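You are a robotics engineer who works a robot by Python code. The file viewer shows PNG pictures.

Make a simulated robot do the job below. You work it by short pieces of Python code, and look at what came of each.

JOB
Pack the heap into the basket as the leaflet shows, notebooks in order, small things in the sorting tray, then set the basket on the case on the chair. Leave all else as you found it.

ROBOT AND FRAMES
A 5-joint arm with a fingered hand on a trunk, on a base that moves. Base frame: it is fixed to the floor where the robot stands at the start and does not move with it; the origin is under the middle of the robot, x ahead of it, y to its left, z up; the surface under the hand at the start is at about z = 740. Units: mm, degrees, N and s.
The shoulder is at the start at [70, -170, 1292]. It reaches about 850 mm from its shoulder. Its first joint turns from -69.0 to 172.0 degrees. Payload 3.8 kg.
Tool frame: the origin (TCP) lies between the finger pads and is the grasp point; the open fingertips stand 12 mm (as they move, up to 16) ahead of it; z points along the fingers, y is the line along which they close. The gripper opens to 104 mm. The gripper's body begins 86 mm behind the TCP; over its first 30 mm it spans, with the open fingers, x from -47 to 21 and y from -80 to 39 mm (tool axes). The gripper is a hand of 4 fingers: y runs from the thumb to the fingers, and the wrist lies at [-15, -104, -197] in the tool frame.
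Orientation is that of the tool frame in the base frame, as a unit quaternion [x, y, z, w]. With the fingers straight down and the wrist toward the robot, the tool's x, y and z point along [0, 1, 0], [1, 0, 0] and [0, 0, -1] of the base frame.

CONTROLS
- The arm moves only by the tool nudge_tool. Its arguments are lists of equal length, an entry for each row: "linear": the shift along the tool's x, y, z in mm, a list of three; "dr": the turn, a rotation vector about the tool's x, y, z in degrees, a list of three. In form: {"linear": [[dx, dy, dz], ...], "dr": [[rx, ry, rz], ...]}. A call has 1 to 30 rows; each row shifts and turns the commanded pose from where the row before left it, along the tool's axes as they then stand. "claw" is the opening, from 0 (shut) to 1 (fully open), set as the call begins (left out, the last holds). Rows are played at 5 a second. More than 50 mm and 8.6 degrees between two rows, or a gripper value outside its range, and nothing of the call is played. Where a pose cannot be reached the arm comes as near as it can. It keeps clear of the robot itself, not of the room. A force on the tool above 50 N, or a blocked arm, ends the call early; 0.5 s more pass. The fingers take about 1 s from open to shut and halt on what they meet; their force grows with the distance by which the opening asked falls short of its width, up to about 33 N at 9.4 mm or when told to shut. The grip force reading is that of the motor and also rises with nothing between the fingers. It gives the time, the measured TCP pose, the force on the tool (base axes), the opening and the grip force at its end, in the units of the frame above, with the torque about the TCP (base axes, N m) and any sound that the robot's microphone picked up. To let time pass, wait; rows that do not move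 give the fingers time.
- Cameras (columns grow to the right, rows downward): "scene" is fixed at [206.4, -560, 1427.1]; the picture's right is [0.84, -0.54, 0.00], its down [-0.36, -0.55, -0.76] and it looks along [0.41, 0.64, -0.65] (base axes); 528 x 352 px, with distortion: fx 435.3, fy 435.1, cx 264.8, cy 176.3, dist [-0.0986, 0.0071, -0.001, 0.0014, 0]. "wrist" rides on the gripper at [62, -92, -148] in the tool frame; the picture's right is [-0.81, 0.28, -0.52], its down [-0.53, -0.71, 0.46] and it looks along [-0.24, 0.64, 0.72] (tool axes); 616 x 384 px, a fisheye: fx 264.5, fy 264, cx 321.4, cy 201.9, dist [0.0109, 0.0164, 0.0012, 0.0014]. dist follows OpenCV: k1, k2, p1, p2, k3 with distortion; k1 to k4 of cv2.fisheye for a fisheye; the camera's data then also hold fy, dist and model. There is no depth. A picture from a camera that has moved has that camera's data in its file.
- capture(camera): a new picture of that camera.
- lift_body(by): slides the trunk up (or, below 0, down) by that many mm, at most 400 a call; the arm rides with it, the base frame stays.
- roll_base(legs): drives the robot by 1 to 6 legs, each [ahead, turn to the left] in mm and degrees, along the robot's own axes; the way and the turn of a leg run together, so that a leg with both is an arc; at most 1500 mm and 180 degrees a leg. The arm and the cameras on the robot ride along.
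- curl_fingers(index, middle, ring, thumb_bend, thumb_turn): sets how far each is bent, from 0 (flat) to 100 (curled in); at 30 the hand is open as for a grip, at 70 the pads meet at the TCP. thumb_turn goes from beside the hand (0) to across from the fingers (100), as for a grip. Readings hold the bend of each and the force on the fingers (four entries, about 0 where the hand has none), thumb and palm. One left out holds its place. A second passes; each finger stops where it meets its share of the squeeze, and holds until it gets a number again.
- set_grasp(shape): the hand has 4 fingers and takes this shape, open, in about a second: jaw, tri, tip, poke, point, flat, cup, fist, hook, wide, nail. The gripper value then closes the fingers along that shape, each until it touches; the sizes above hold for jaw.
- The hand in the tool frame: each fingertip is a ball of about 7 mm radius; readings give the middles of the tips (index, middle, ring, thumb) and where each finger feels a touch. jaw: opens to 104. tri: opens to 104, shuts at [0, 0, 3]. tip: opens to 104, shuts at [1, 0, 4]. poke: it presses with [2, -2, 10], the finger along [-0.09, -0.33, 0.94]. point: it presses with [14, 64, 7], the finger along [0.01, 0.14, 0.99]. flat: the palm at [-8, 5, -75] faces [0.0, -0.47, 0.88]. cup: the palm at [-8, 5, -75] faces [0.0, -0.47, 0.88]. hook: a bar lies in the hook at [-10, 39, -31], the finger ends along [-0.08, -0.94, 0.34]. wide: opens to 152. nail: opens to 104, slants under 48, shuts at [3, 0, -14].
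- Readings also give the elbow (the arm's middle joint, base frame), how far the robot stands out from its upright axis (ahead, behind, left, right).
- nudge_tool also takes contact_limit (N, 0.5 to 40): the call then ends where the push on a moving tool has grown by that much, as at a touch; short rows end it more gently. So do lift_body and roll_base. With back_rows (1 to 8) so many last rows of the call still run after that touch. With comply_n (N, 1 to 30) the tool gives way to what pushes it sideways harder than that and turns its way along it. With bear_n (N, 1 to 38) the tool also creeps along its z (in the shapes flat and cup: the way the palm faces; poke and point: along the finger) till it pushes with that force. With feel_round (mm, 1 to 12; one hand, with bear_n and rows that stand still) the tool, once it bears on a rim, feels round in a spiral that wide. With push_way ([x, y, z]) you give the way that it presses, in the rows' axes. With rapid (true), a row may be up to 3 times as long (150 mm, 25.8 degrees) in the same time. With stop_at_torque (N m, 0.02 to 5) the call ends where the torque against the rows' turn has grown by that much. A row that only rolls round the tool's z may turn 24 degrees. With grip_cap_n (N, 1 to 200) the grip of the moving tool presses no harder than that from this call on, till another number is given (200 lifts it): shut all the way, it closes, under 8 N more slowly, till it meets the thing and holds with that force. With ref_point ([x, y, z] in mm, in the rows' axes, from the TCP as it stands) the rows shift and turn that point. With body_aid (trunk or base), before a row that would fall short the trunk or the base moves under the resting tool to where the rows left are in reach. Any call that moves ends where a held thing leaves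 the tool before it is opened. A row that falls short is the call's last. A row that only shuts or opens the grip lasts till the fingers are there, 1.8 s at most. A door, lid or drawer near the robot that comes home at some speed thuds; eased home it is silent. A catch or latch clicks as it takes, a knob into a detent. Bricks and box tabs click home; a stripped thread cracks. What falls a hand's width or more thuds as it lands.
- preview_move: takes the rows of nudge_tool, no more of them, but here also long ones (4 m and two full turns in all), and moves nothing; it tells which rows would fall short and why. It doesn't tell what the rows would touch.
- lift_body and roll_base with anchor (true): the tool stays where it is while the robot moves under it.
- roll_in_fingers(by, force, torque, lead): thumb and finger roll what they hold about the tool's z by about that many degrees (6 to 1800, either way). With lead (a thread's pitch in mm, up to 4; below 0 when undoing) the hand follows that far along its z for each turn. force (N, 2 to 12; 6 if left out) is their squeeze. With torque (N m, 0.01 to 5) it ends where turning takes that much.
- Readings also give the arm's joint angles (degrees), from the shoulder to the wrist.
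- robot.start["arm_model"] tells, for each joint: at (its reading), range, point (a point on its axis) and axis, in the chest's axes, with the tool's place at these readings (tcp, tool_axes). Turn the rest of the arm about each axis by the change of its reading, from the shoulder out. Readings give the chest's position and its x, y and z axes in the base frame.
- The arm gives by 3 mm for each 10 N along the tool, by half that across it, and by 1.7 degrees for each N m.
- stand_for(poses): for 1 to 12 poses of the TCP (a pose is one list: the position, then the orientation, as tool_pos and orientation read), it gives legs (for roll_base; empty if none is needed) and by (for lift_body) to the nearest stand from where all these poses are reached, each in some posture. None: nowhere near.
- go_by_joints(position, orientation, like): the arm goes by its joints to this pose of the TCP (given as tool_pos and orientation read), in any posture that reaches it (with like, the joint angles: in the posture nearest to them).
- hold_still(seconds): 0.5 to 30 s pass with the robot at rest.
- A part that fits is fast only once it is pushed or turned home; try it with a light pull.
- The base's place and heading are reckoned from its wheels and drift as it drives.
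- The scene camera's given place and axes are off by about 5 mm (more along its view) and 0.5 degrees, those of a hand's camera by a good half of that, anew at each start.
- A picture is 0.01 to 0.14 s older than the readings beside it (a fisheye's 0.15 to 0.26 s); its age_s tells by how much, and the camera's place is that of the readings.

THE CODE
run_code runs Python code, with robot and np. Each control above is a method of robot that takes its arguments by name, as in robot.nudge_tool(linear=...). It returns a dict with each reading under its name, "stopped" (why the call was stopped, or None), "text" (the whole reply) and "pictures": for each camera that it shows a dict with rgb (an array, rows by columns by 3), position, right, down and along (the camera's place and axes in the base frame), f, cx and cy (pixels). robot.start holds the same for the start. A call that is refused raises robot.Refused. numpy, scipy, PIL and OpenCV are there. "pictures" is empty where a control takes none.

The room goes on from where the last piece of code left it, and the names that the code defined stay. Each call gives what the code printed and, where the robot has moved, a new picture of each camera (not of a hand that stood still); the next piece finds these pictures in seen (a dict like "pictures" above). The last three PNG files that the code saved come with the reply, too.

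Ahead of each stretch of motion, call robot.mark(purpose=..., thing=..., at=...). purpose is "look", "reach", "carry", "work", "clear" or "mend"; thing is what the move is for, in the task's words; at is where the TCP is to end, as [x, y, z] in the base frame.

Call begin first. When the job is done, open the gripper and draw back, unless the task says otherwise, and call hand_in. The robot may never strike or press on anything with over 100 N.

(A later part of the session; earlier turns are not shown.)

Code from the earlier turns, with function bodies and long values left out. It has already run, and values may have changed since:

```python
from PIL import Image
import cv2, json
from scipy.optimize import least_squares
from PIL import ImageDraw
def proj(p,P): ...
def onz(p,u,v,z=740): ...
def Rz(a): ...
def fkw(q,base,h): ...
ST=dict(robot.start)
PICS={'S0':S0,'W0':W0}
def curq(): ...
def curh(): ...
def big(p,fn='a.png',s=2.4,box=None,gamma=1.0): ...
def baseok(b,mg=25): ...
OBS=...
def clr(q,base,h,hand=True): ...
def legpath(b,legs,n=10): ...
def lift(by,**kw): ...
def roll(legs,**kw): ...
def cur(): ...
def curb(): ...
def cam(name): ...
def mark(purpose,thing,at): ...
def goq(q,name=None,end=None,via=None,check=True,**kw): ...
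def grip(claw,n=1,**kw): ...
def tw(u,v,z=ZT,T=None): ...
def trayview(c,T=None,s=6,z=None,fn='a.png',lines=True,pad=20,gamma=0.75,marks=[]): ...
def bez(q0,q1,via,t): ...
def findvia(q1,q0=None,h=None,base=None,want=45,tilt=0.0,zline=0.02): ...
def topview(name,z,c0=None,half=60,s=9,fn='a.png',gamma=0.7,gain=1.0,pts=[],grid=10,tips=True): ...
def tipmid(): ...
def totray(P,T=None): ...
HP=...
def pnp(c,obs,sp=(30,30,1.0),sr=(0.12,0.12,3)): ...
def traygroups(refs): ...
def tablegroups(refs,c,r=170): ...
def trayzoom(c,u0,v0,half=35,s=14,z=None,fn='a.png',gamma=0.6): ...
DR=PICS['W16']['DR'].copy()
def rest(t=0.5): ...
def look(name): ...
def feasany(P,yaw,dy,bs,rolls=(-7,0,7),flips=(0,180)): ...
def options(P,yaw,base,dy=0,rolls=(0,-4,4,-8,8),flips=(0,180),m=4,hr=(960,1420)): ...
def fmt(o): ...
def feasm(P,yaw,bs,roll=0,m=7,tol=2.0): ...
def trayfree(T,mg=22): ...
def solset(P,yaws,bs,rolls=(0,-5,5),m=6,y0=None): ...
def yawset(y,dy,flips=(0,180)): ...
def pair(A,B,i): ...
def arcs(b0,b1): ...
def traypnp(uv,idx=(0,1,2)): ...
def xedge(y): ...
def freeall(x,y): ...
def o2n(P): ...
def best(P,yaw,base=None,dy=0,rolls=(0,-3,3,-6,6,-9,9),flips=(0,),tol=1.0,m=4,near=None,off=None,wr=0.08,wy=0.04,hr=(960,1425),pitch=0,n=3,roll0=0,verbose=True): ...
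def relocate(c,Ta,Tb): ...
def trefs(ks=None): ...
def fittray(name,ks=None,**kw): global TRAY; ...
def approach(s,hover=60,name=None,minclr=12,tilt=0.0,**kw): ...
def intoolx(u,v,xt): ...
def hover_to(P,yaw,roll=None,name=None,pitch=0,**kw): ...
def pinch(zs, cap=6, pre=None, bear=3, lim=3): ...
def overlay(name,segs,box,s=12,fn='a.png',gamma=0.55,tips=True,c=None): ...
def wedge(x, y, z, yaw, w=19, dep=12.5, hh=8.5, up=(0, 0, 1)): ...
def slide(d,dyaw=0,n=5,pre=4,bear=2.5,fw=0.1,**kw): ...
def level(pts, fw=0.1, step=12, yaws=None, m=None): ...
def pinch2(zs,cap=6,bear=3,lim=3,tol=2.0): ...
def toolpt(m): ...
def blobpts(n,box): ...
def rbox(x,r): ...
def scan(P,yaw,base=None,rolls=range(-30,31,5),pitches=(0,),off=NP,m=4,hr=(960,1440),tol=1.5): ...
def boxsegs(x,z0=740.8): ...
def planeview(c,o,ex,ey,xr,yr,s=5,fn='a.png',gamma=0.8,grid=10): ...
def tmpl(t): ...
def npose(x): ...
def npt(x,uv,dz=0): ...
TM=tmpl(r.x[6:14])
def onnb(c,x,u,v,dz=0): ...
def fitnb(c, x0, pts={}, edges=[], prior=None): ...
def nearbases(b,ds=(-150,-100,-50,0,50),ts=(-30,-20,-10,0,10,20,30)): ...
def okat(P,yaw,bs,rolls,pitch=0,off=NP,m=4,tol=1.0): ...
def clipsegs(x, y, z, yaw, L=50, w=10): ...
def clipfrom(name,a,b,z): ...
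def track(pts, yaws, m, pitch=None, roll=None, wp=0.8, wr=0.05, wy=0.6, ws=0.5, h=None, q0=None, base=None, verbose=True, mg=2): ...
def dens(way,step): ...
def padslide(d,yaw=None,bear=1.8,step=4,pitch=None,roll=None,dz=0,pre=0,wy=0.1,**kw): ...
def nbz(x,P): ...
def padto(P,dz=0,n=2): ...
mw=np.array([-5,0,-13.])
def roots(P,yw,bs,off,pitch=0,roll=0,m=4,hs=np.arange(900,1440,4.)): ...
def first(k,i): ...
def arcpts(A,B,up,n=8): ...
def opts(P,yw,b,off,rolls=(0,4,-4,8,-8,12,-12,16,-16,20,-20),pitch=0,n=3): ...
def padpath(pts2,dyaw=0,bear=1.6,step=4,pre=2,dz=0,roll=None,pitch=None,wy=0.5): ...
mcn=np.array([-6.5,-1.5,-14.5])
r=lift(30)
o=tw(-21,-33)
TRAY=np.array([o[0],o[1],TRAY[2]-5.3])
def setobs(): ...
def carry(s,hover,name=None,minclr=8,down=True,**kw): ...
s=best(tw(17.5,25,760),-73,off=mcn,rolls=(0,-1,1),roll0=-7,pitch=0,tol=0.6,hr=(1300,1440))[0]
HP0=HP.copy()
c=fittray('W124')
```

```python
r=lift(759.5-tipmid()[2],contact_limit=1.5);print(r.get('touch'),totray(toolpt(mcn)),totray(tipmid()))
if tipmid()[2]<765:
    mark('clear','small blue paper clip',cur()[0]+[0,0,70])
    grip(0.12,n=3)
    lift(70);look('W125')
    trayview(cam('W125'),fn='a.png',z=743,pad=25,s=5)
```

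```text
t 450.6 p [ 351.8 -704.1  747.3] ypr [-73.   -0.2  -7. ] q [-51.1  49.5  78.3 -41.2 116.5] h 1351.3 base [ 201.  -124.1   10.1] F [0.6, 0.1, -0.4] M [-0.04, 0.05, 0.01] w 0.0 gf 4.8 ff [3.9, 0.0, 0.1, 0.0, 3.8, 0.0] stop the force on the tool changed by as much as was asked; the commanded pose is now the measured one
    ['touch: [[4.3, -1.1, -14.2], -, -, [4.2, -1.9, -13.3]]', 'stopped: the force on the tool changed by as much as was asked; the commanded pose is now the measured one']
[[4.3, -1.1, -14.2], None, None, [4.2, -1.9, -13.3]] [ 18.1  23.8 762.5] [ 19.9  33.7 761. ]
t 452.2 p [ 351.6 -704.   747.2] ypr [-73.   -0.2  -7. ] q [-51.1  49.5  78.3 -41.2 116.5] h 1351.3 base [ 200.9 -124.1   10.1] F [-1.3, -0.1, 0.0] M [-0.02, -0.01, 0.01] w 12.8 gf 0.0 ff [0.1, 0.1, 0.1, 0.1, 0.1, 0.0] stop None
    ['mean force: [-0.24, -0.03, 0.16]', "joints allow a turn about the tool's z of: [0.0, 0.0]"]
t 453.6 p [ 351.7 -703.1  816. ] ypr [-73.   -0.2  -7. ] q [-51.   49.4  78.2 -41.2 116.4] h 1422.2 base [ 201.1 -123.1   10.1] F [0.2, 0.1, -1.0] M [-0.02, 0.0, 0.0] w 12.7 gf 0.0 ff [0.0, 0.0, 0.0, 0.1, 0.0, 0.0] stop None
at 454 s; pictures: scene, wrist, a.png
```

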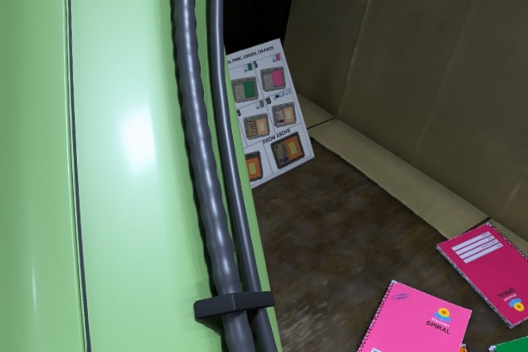

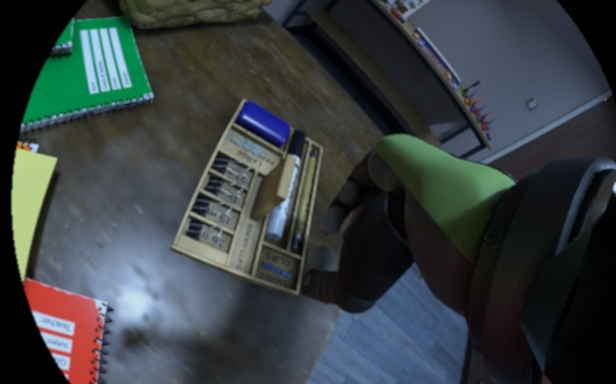

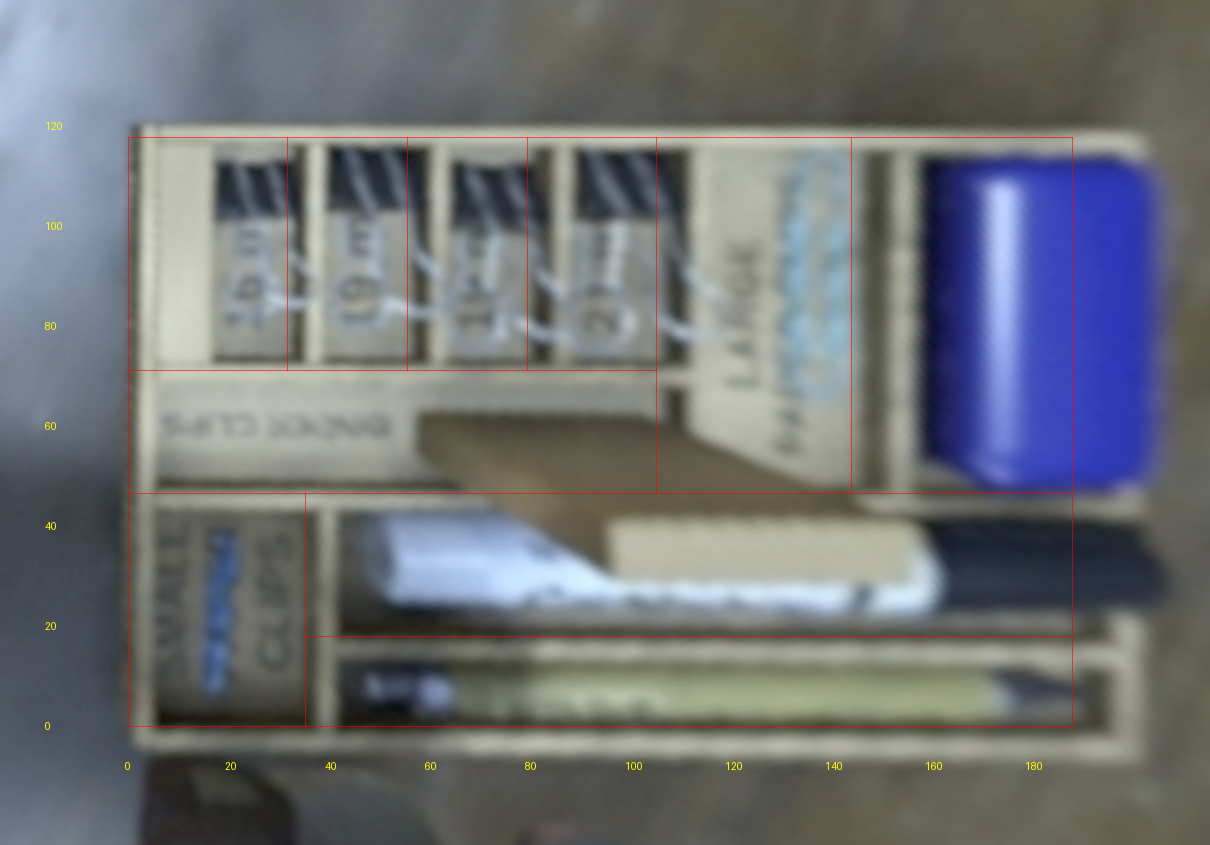

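```python
big(PICS['W89'],'a.png',s=5,box=(80,140,390,384),gamma=0.7)
big(PICS['W125'],'b.png',s=6,box=(0,90,140,340),gamma=0.7)
big(PICS['W122'],'c.png',s=6,box=(0,100,170,360),gamma=0.7)
```

```text
at 454 s; pictures: a.png, b.png, c.png
```

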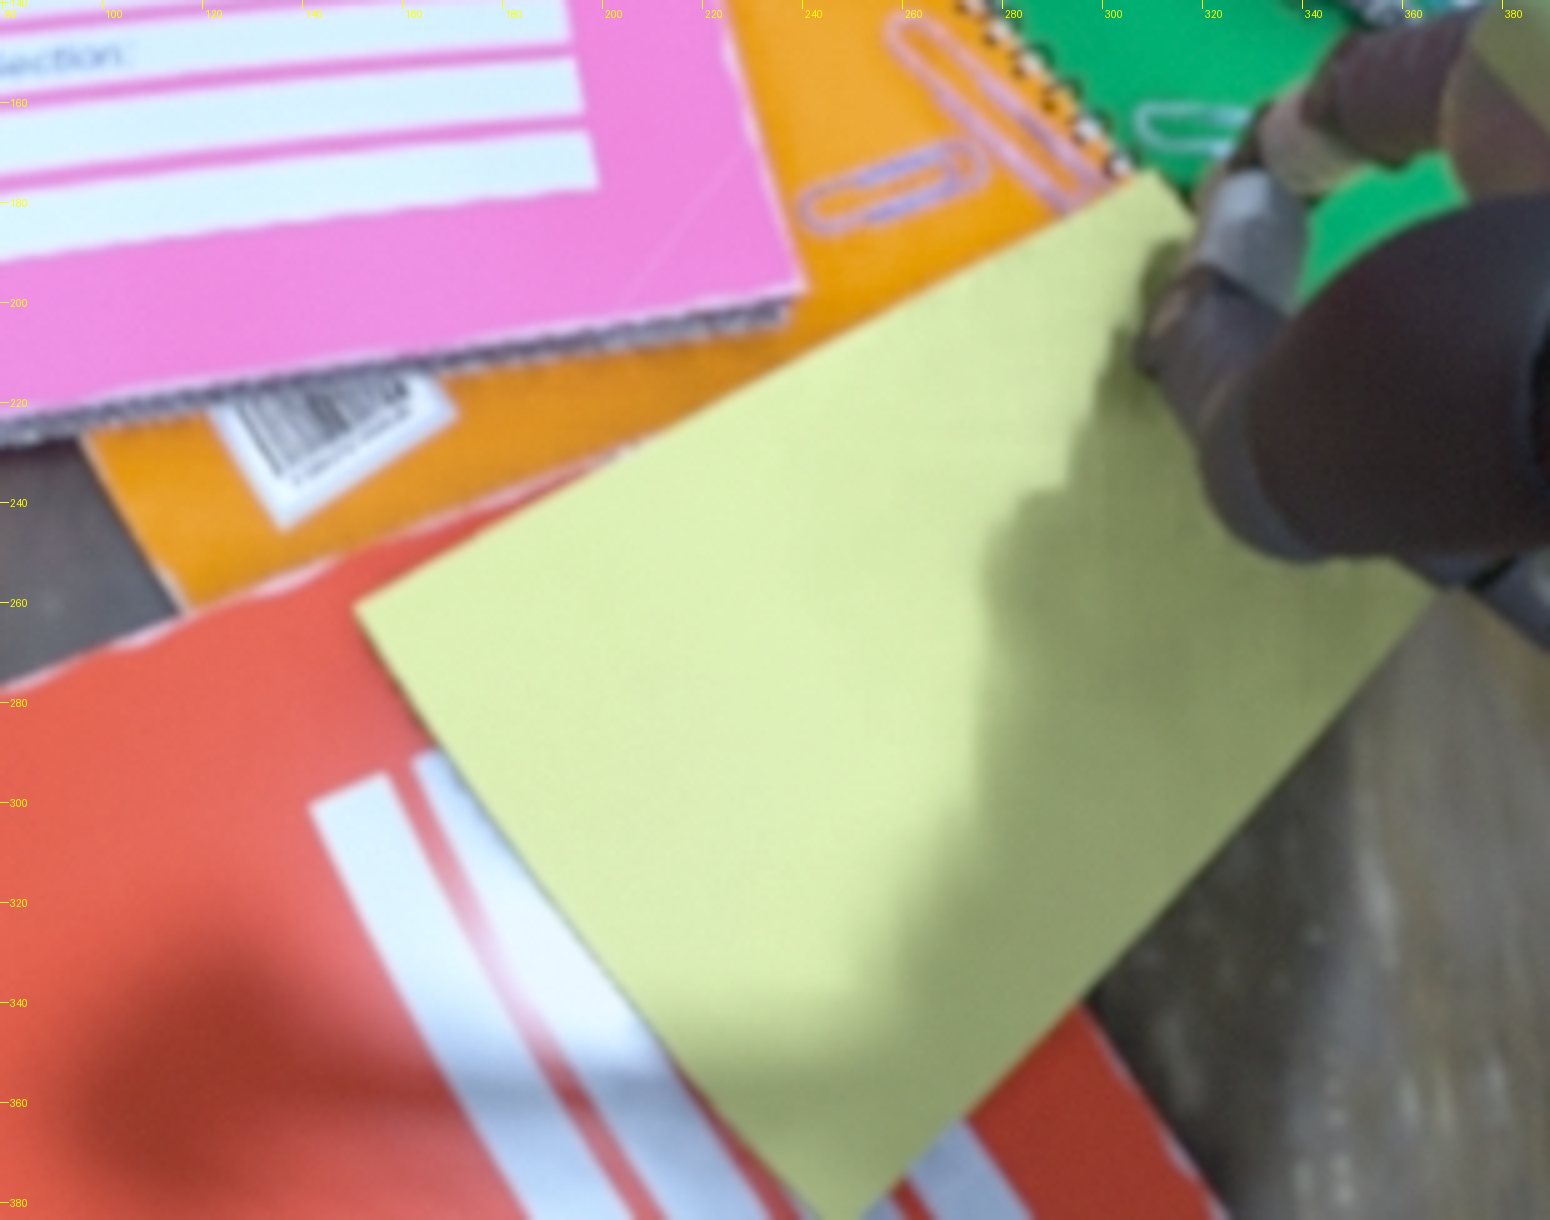

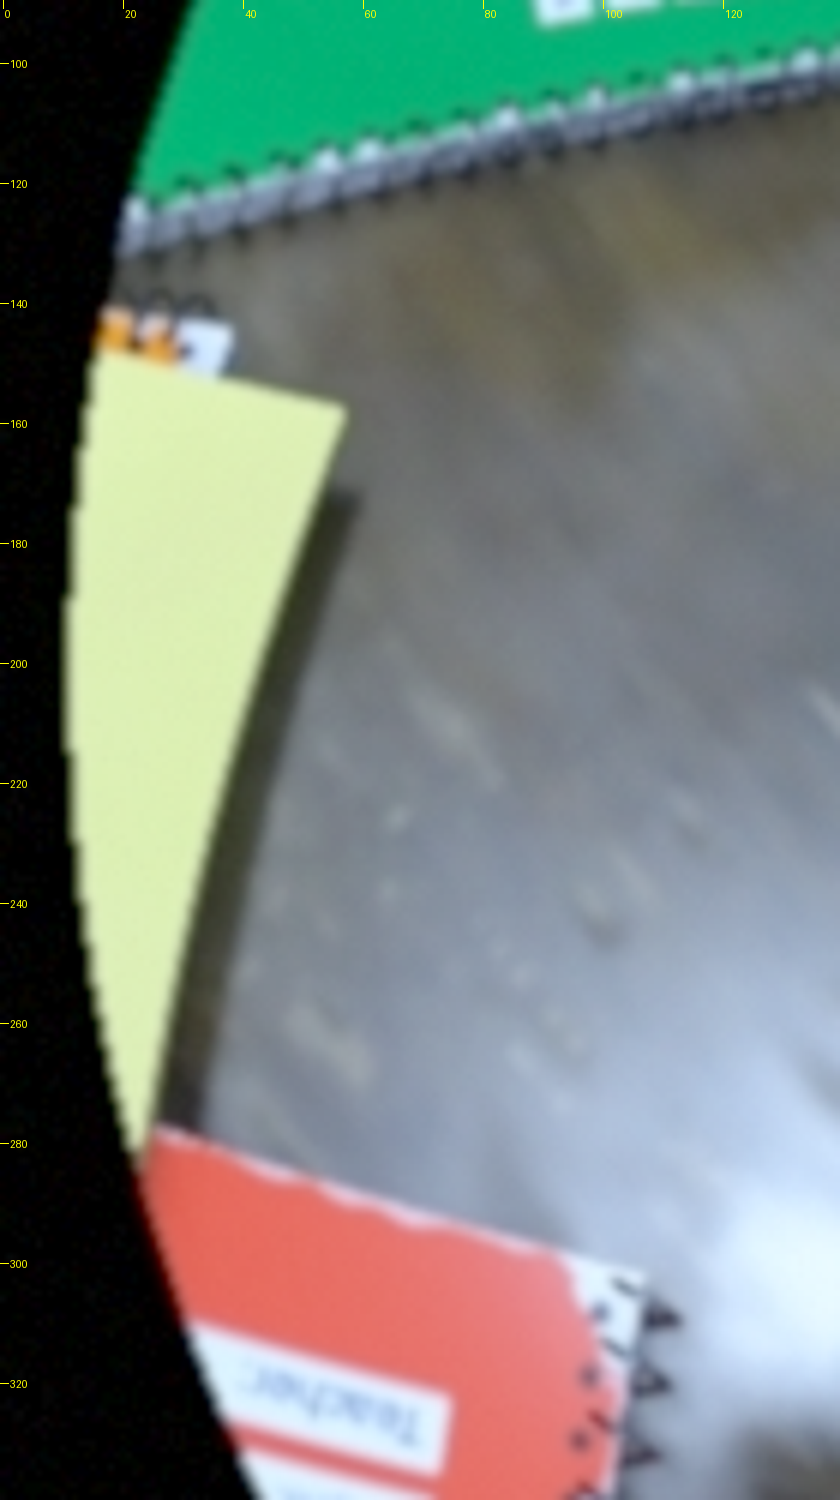

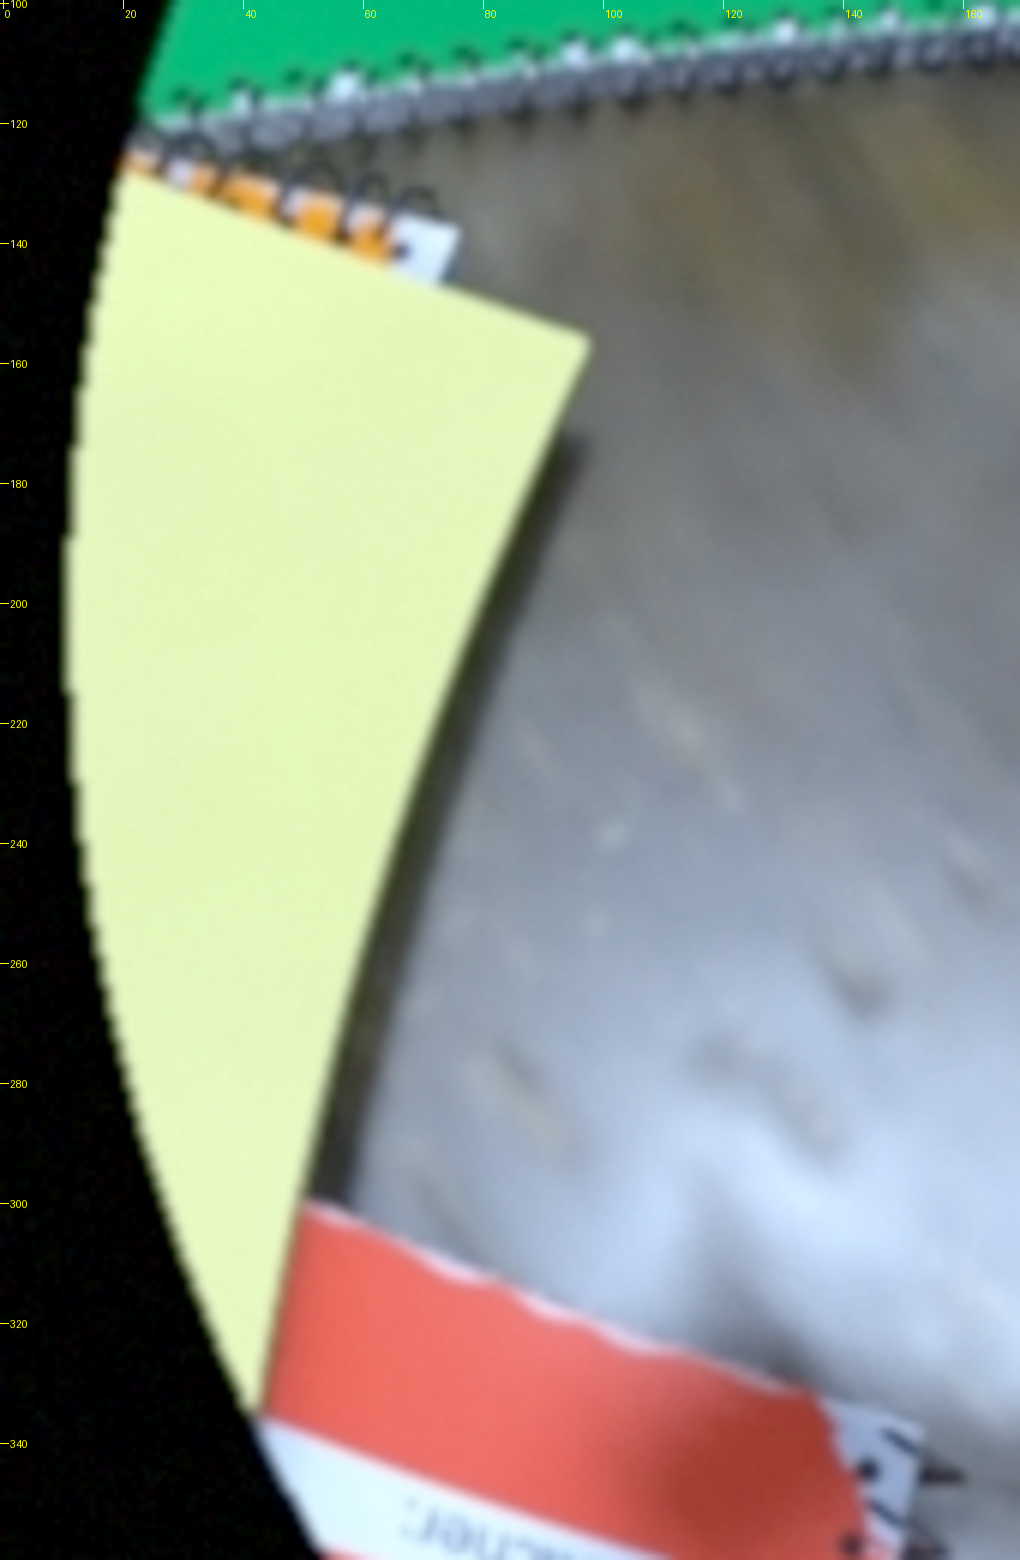

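```python
def sub(name,u,v,w=5):
    g=cv2.cvtColor(PICS[name]['rgb'],cv2.COLOR_RGB2GRAY).astype(np.float32);p=np.array([[[u,v]]],np.float32)
    cv2.cornerSubPix(g,p,(w,w),(-1,-1),(3,30,0.01));return p[0,0]
obs={'A':[('W89',150.5,261),('W88',153,268),('W90',176,346),('W91',135,357)],'B':[('W89',309.5,173.5),('W91',303,221),('W87',274,336),('W79',298,333),('W100',355,328)],'C':[('W90',389,297),('W91',371,303),('W125',57.3,157.5),('W122',98,156),('W87',361,348),('W79',390,346)]}
def tri2(ob):
    cs=[cam(n) for n,_,_ in ob];uv=[np.array([u,v],float) for n,u,v in ob]
    r=least_squares(lambda X:np.concatenate([proj(c,X)-w for c,w in zip(cs,uv)]),onz(cs[0],*uv[0],760),loss='soft_l1');return r.x,np.round(r.fun,1)
for k,ob in obs.items(): print(k,*tri2([(n,*sub(n,u,v,3)) for n,u,v in ob]))
topview('W88',762,c0=(500,-500),half=130,s=4,fn='a.png',tips=False,grid=20)
topview('W75',760,c0=(500,-470),half=220,s=2.5,fn='b.png',tips=False,grid=20)
```

```text
A [ 499.6 -456.9  765.6] [ 2.2  0.4  0.2 -0.2 -0.2 -1.5 -1.   1.3]
B [ 592.2 -544.1  765.9] [  0.3   0.3  -0.2  -0.5   0.   -0.1   1.8   0.8 -39.1  -0.3]
C [ 535.9 -605.1  755.8] [-0.6  6.4 -1.3  7.7  0.3 -3.1 -0.9 -4.5  1.6 -0.7 -0.4  0.2]
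at 454 s; pictures: a.png, b.png
```

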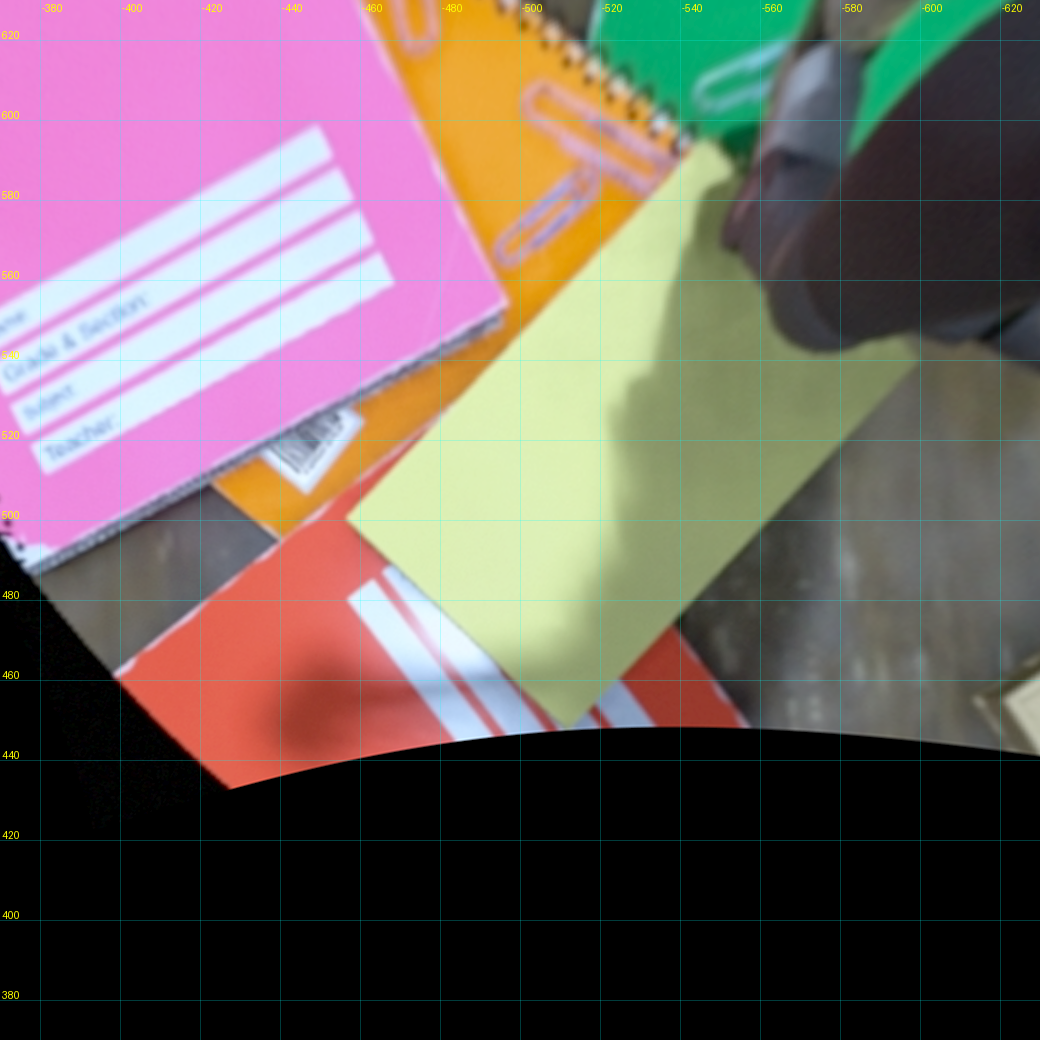

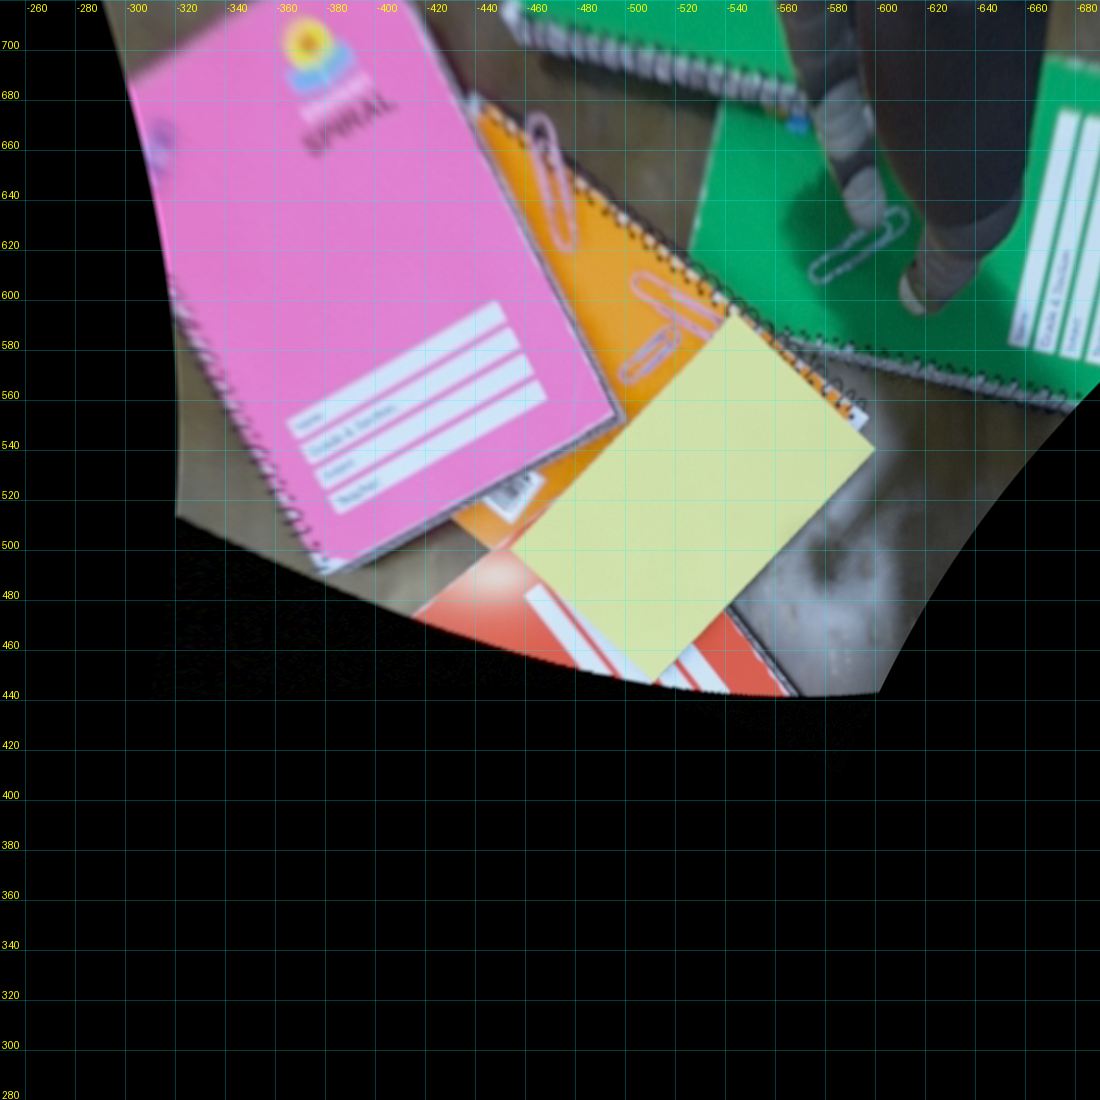

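```python
def nbsegs(x,dz=0):
    K=['TL','TR','BR','BL'];return [(npt(x,TM[K[i]],dz),npt(x,TM[K[(i+1)%4]],dz)) for i in range(4)]+[(npt(x,TM['L%d'%(i+1)]),npt(x,TM['L%d'%((i+1)%4+1)])) for i in range(4)]
def drawsegs(name,segs,fn='a.png',s=2.4,box=None,gamma=0.7,pts=[]):
    c=cam(name);rgb=c['rgb'];box=box or (0,0,rgb.shape[1],rgb.shape[0]);im=Image.fromarray((255*(rgb/255.)**gamma).astype(np.uint8)).crop(box);im=im.resize((int(im.width*s),int(im.height*s)),Image.BICUBIC);d=ImageDraw.Draw(im)
    f=lambda P:[((u+0.5-box[0])*s,(v+0.5-box[1])*s) for u,v in proj(c,np.atleast_2d(P))]
    for a,b in segs: d.line(f(np.linspace(a,b,14)),fill=(0,255,255))
    for P in pts: x,y=f(P)[0];d.ellipse([x-5,y-5,x+5,y+5],outline='yellow')
    for u in range((box[0]//20+1)*20,box[2],20): d.text(((u-box[0])*s,0),str(u),fill='yellow');d.line([((u+.5-box[0])*s,10),((u+.5-box[0])*s,16)],fill='yellow')
    for v in range((box[1]//20+1)*20,box[3],20): d.text((0,(v-box[1])*s-5),str(v),fill='yellow');d.line([(20,(v+.5-box[1])*s),(26,(v+.5-box[1])*s)],fill='yellow')
    im.save(fn)
x0=np.array([956,-279,752.3,172.5,0,0.])
drawsegs('W109',nbsegs(x0),s=4,box=(0,20,360,290))
print([npt(x0,TM[k]).round(1) for k in ('TL','TR','BR','BL')])
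```

```text
[array([ 929. , -483.8,  752.3]), array([ 784.6, -464.8,  752.3]), array([ 811.6, -260. ,  752.3]), array([ 956. , -279. ,  752.3])]
at 454 s; pictures: a.png
```

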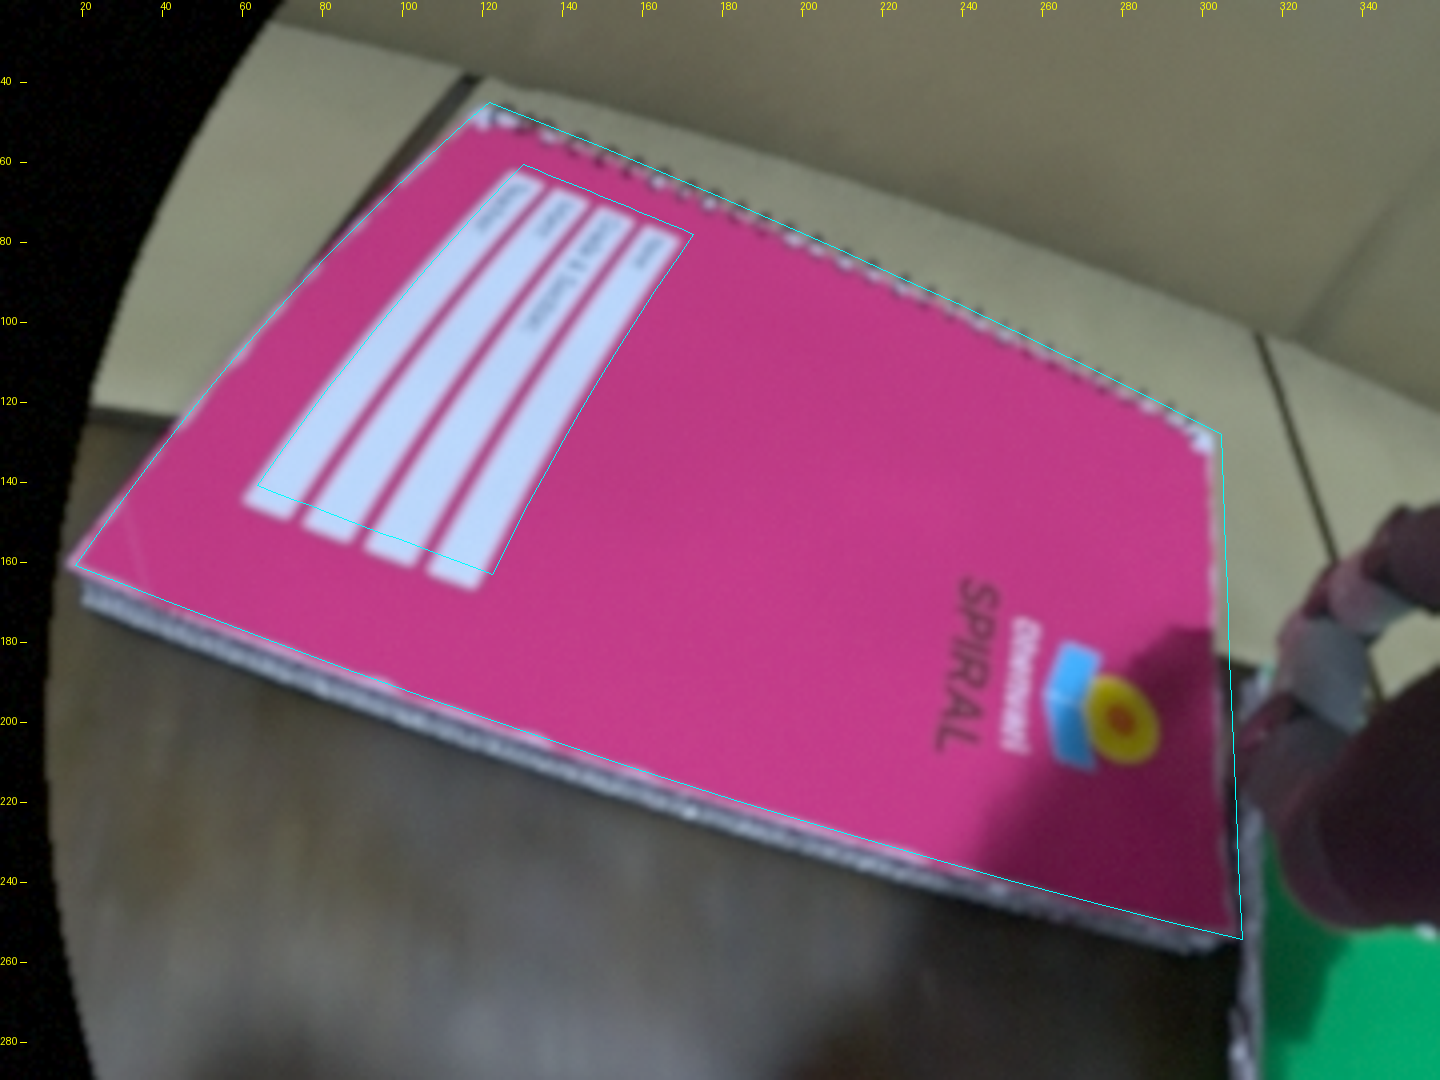

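```python
b=curb()
for t in (5,0,-3,-6,-10,-15):
    for d in (0,20):
        bb=legpath(b,[(d,t-b[2])])[-1]
        print(np.round(bb),baseok(bb),[(ro,a[0],a[1]) for ro in (-4,-2,0,2,4) for a in roots([869,-370,750.5],-7.5,[bb],mw,roll=ro)[0]])
```

```text
[ 201. -123.    5.] True [(-4, 1308, 33)]
[ 221. -120.    5.] True [(-4, 1336, 30)]
[ 201. -123.    0.] True [(-4, 1140, 30)]
[ 221. -121.    0.] True [(-4, 1196, 30)]
[ 201. -123.   -3.] True [(-2, 1188, 27)]
[ 221. -122.   -3.] False [(-2, 1252, 27)]
[ 201. -123.   -6.] True []
[ 221. -122.   -6.] False []
[ 201. -123.  -10.] False []
[ 221. -123.  -10.] False []
[ 201. -123.  -15.] False [(4, 904, 14), (4, 1088, 15)]
[ 221. -124.  -15.] False [(4, 1100, 15)]
at 454 s; pictures: none, as the robot has not moved
```

```python
bs=[]
for y in range(-440,-239,20):
    for t in (15,20,25,30,35,40,45,50):
        x=330
        while not baseok(np.array([x,y,t],float),mg=20): x-=5
        for dx in (0,-30): bs.append((x+dx,y,t))
bs=np.array(bs,float)
poses={'place':([897,-870,762],1),'crim':([869,-370,750],-7.5),'red':([418,-455,756],32),'g1':([751,-585,751],-19)}
ROL=(4,2,6,0,8,-2,10,-4,-8,12)
RT={k:{ro:roots(P,yw,bs,mw,roll=ro,hs=np.arange(920,1410,6.)) for ro in ROL} for k,(P,yw) in poses.items()}
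for i,b in enumerate(bs):
    f={k:first(k,i) for k in poses}
    if f['place'] and f['crim']: print(b,f)
```

```text
[ 195. -440.   30.] {'place': (4, 1082, 11), 'crim': (12, 1070, 27), 'red': (-2, 1250, 10), 'g1': (4, 1268, 45)}
[ 165. -440.   30.] {'place': (4, 1034, 8), 'crim': (12, 1118, 36), 'red': None, 'g1': (4, 1292, 52)}
[ 180. -440.   35.] {'place': (4, 1082, 15), 'crim': (6, 1040, 20), 'red': (2, 1220, 5), 'g1': (4, 1304, 52)}
[ 150. -440.   35.] {'place': (4, 1028, 8), 'crim': (6, 1070, 28), 'red': (2, 1304, 19), 'g1': (4, 1328, 54)}
[ 140. -440.   40.] {'place': (8, 980, 10), 'crim': (4, 1166, 43), 'red': (6, 1244, 11), 'g1': (4, 1358, 56)}
[ 145. -440.   50.] {'place': (2, 1052, 4), 'crim': (4, 1310, 46), 'red': None, 'g1': (4, 1370, 47)}
[ 190. -420.   30.] {'place': (4, 1064, 8), 'crim': (8, 1004, 15), 'red': (-2, 1238, 9), 'g1': (4, 1304, 53)}
[ 160. -420.   30.] {'place': (4, 1004, 6), 'crim': (8, 1058, 27), 'red': None, 'g1': (4, 1328, 51)}
[ 180. -420.   35.] {'place': (4, 1064, 14), 'crim': (4, 1088, 26), 'red': None, 'g1': (4, 1328, 52)}
[ 150. -420.   35.] {'place': (6, 974, 8), 'crim': (4, 1100, 32), 'red': (2, 1262, 14), 'g1': (4, 1352, 54)}
[ 205. -400.   25.] {'place': (4, 1040, 10), 'crim': (12, 1124, 33), 'red': None, 'g1': (4, 1304, 51)}
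[ 175. -400.   25.] {'place': (4, 980, 7), 'crim': (10, 1046, 26), 'red': None, 'g1': (4, 1322, 49)}
[ 190. -400.   30.] {'place': (4, 1040, 10), 'crim': (6, 1070, 24), 'red': None, 'g1': (4, 1328, 54)}
[ 160. -400.   30.] {'place': (4, 956, 7), 'crim': (6, 1094, 32), 'red': (-2, 1346, 20), 'g1': (4, 1358, 51)}
[ 180. -400.   35.] {'place': (4, 1040, 11), 'crim': (4, 1166, 39), 'red': (4, 1232, 5), 'g1': (4, 1352, 53)}
[ 165. -400.   40.] {'place': (4, 1004, 19), 'crim': (4, 1256, 47), 'red': (6, 1334, 13), 'g1': (4, 1370, 52)}
[ 185. -380.   20.] {'place': (4, 920, 8), 'crim': (12, 1082, 30), 'red': None, 'g1': (4, 1334, 46)}
[ 200. -380.   25.] {'place': (4, 1010, 9), 'crim': (8, 1064, 24), 'red': None, 'g1': (4, 1340, 50)}
[ 170. -380.   25.] {'place': (2, 926, 5), 'crim': (8, 1100, 34), 'red': None, 'g1': (4, 1364, 48)}
[ 190. -380.   30.] {'place': (4, 1010, 10), 'crim': (4, 1106, 29), 'red': (0, 1226, 4), 'g1': (4, 1358, 53)}
[ 175. -380.   35.] {'place': (4, 974, 9), 'crim': (4, 1226, 45), 'red': (4, 1274, 7), 'g1': (4, 1382, 55)}
[ 215. -360.   20.] {'place': (4, 980, 9), 'crim': (10, 1082, 28), 'red': None, 'g1': (4, 1352, 47)}
[ 200. -360.   25.] {'place': (4, 974, 8), 'crim': (6, 1112, 31), 'red': (-4, 1226, 4), 'g1': (4, 1376, 49)}
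[ 190. -360.   30.] {'place': (4, 956, 7), 'crim': (4, 1190, 42), 'red': (0, 1280, 7), 'g1': (4, 1388, 52)}
[ 225. -340.   15.] {'place': (2, 944, 8), 'crim': (12, 1166, 27), 'red': None, 'g1': (4, 1382, 43)}
[ 210. -340.   20.] {'place': (2, 932, 8), 'crim': (8, 1136, 33), 'red': (-8, 1232, 4), 'g1': (4, 1400, 46)}
[ 200. -340.   25.] {'place': (0, 956, 6), 'crim': (4, 1136, 35), 'red': (-4, 1280, 7), 'g1': (2, 1382, 50)}
[ 225. -320.   15.] {'place': (-2, 938, 6), 'crim': (8, 980, 11), 'red': None, 'g1': (2, 1382, 44)}
at 454 s; pictures: none, as the robot has not moved
```

```python
from scipy.optimize import minimize
def colclr(b):
    B=Rz(b[2])[:2,:2];c=np.array([(-50,-140),(-50,140),(-180,-140),(-180,140)])@B.T+b[:2];return (xedge(c[:,1])-c[:,0]).min()
def planlegs(b0,b1,n=3,mg=40,xmin=-130,tries=25,seed=0,hmax=(-60,100)):
    rng=np.random.default_rng(seed);best_=None;m0=min(colclr(b0),mg);m1=min(colclr(np.array(b1,float)),mg)
    def path(x): return legpath(b0,x.reshape(n,2)*[100,10],n=6)
    def eq(x): e=path(x)[-1]-b1;return np.array([e[0]/10,e[1]/10,e[2]/2])
    def iq(x):
        P=path(x);need=np.full(len(P),float(mg));need[:4]=np.linspace(m0-1,mg,4);need[-4:]=np.linspace(mg,m1-1,4)
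        return np.r_[(np.array([colclr(b) for b in P])-need)/10,(P[:,0]-xmin)/10,(P[:,2]-hmax[0])/10,(hmax[1]-P[:,2])/10]
    cost=lambda x:np.sqrt((x.reshape(n,2)[:,0]*100/300)**2+(x.reshape(n,2)[:,1]*10/50)**2+1e-3).sum()
    for t in range(tries):
        r=minimize(cost,rng.normal(size=2*n)*3,constraints=[dict(type='eq',fun=eq),dict(type='ineq',fun=iq)],method='SLSQP',options=dict(maxiter=60))
        if r.success and (best_ is None or r.fun<best_.fun): best_=r
    L=best_.x.reshape(n,2)*[100,10];P=legpath(b0,L,n=6);print('legs',np.round(L,1).tolist(),'cost',round(best_.fun,2),'via',np.round(P[6::6]).tolist(),'col',round(min(colclr(b) for b in P)));return L
B2=np.array([170,-410,35.])
L=planlegs(curb(),B2,n=3,tries=12)
s=best([869,-370,750.5],-7.5,base=B2,off=mw,rolls=(0,),roll0=4,tol=0.5,hr=(1000,1400))[0]
for b in legpath(curb(),L,n=4): print(np.round(b),fkw(s['q'],b,curh())[0].round(),round(clr(s['q'],b,curh())))
print(clr(s['q'],B2,s['h'],hand=False))
```

```text
legs [[-282.3, 84.2], [-308.6, -26.4], [283.5, -32.9]] cost 4.24 via [[43.0, -326.0, 94.0], [-4.0, -629.0, 68.0], [170.0, -410.0, 35.0]] col 31
   2.2 yaw -7(+0) roll 4 h 1140 m 36 q [24, 22, 85, -79, 40] err 0.0
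[ 201. -123.   10.] [ 855. -376. 1020.] 261
[ 135. -148.   31.] [ 837. -149. 1020.] 286
[  83. -194.   52.] [ 738.   56. 1020.] 286
[  51. -257.   73.] [ 572.  212. 1020.] 1
[  43. -326.   94.] [ 361.  299. 1020.] 1
[  44. -404.   88.] [ 432.  181. 1020.] 1
[  37. -480.   81.] [ 489.   56. 1020.] 277
[  21. -556.   75.] [ 531.  -75. 1020.] 286
[  -4. -629.   68.] [ 558. -210. 1020.] 286
[  27. -565.   60.] [ 644. -231. 1020.] 286
[  67. -507.   51.] [ 725. -264. 1020.] 261
[ 115. -455.   43.] [ 801. -309. 1020.] 261
[ 170. -410.   35.] [ 870. -364. 1020.] 261
19.768872008959647
at 454 s; pictures: none, as the robot has not moved
```

```python
L=planlegs(curb(),B2,n=3,tries=14,xmin=-150,hmax=(-60,72))
for b in legpath(curb(),L,n=4): print(np.round(b),fkw(s['q'],b,curh()+40)[0].round(),round(clr(s['q'],b,curh()+40)))
via,c=findvia(s['q'],h=curh()+40)
```

```text
legs [[-187.8, 61.9], [-581.0, -0.0], [484.8, -37.0]] cost 5.1 via [[66.0, -240.0, 72.0], [-113.0, -793.0, 72.0], [170.0, -410.0, 35.0]] col 31
[ 201. -123.   10.] [ 855. -376. 1060.] 301
[ 156. -137.   26.] [ 854. -207. 1060.] 326
[ 117. -163.   41.] [ 808.  -44. 1060.] 326
[  86. -198.   57.] [ 721.  101. 1060.] 283
[  66. -240.   72.] [ 597.  217. 1060.] 41
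[  21. -379.   72.] [ 553.   79. 1060.] 282
[ -24. -517.   72.] [ 508.  -59. 1060.] 326
[ -69. -655.   72.] [ 463. -197. 1060.] 326
[-113. -793.   72.] [ 418. -335. 1060.] 301
[ -67. -681.   63.] [ 531. -315. 1060.] 301
[  -3. -578.   53.] [ 646. -313. 1060.] 301
[  77. -487.   44.] [ 760. -329. 1060.] 301
[ 170. -410.   35.] [ 870. -364. 1060.] 301
via [-2.9 11.8 13.2 -7.6 -0.2] clear [90, 73, 117, 135, 152, 170, 187, 203, 218, 232, 244, 257, 270, 284, 301] tilt 9.5
at 454 s; pictures: none, as the robot has not moved
```

```python
L1=planlegs(curb(),B2,n=3,tries=14,xmin=-150,hmax=(-120,45),seed=1)
L2=planlegs(curb(),B2,n=4,tries=10,xmin=-150,hmax=(-60,82),seed=2)
for L in (L1,L2):
    print([(np.round(fkw(s['q'],b,curh()+40)[0][:2]).astype(int).tolist(),round(clr(s['q'],b,curh()+40))) for b in legpath(curb(),L,n=4)])
```

```text
legs [[-376.5, -51.1], [404.3, -35.7], [144.2, 111.7]] cost 5.43 via [[-150.0, -26.0, -41.0], [56.0, -366.0, -77.0], [170.0, -410.0, 35.0]] col 31
legs [[-227.5, 71.9], [-248.2, 0.0], [-33.2, -36.0], [218.2, -11.0]] cost 3.94 via [[53.0, -276.0, 82.0], [19.0, -522.0, 82.0], [4.0, -551.0, 46.0], [170.0, -410.0, 35.0]] col 31
[([855, -376], 301), ([689, -521], 301), ([495, -625], 294), ([283, -683], 303), ([64, -694], 1066), ([28, -791], 1066), ([-22, -881], 1066), ([-85, -963], 1066), ([-161, -1033], 1066), ([193, -1089], 1066), ([532, -972], 326), ([776, -710], 192), ([870, -364], 301)]
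[([855, -376], 301), ([848, -181], 326), ([780, 3], 326), ([659, 157], 112), ([497, 267], 41), ([488, 205], 41), ([480, 144], 85), ([471, 82], 243), ([462, 21], 326), ([540, -63], 326), ([604, -159], 326), ([652, -263], 301), ([683, -373], 301), ([729, -367], 301), ([776, -364], 301), ([823, -363], 301), ([870, -364], 301)]
at 454 s; pictures: none, as the robot has not moved
```

```python
L=[(-227.5,71.9),(-265,0),(0,-36),(205,-10.9)]
def fixlegs(L,b0,b1,free):
    L=np.array(L,float)
    def f(x):
        M=L.copy()
        for (i,j),v in zip(free,x): M[i,j]=v
        return legpath(b0,M)[-1]-b1,M
    r=least_squares(lambda x:f(x)[0],[L[i,j] for i,j in free]);return f(r.x)[1]
L=fixlegs(L,curb(),B2-[12,8,0],[(1,0),(3,0),(3,1)]);print(L)
cs=[(round(clr(curq(),b,curh()+35)),round(colclr(b))) for b in legpath(curb(),L,n=6)];print(cs)
assert min(c[0] for c in cs)>25 and min(c[1] for c in cs)>25
mark('reach','crimson notebook',[869,-370,740])
lift(35)
r=roll(L);look('W126')
```

```text
[[-227.5   71.9]
 [-265.5    0. ]
 [   0.   -36. ]
 [ 186.9  -11. ]]
[(85, 43), (84, 49), (92, 53), (92, 54), (92, 52), (92, 47), (92, 40), (92, 50), (92, 59), (92, 68), (92, 78), (92, 87), (92, 97), (92, 106), (92, 116), (92, 127), (85, 140), (85, 153), (117, 167), (117, 148), (117, 128), (85, 108), (85, 87), (85, 66), (87, 44)]
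t 455.2 p [ 351.3 -703.4  852.6] ypr [-73.   -0.4  -7. ] q [-51.   49.3  78.3 -41.3 116.4] h 1456.8 base [ 200.2 -122.6   10.1] F [-0.3, 0.7, -0.2] M [-0.01, -0.01, 0.04] w 12.7 gf 0.1 ff [0.0, 0.0, 0.0, 0.0, 0.1, 0.0] stop None
t 463.6 p [ 524.2 -895.2  850.4] ypr [-49.2  -0.3  -7.2] q [-50.9  49.3  78.2 -41.3 116.3] h 1457.9 base [ 152.3 -423.9   33.9] F [0.7, 1.0, -0.4] M [-0.01, 0.03, 0.01] w 12.7 gf 0.0 ff [0.0, 0.1, 0.0, 0.0, 0.1, 0.0] stop None
at 464 s; pictures: scene, wrist
```

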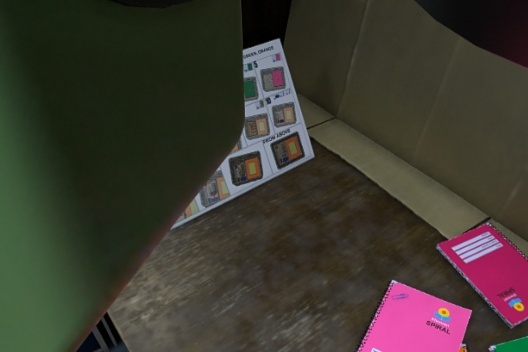

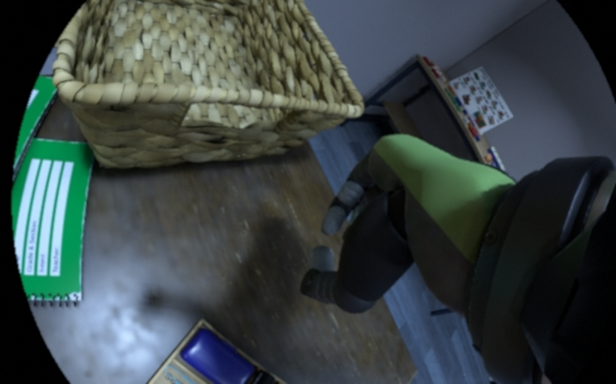

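```python
topview('W126',749,c0=(600,-790),half=180,s=2.8,fn='a.png',tips=False,grid=20,pts=[tw(192,119),tw(148,119)])
topview('W125',749,c0=(600,-790),half=180,s=2.8,fn='b.png',tips=False,grid=20,pts=[tw(192,119),tw(148,119)])
print(DR)
```

```text
[8.7 1.5 1.8]
at 464 s; pictures: a.png, b.png
```

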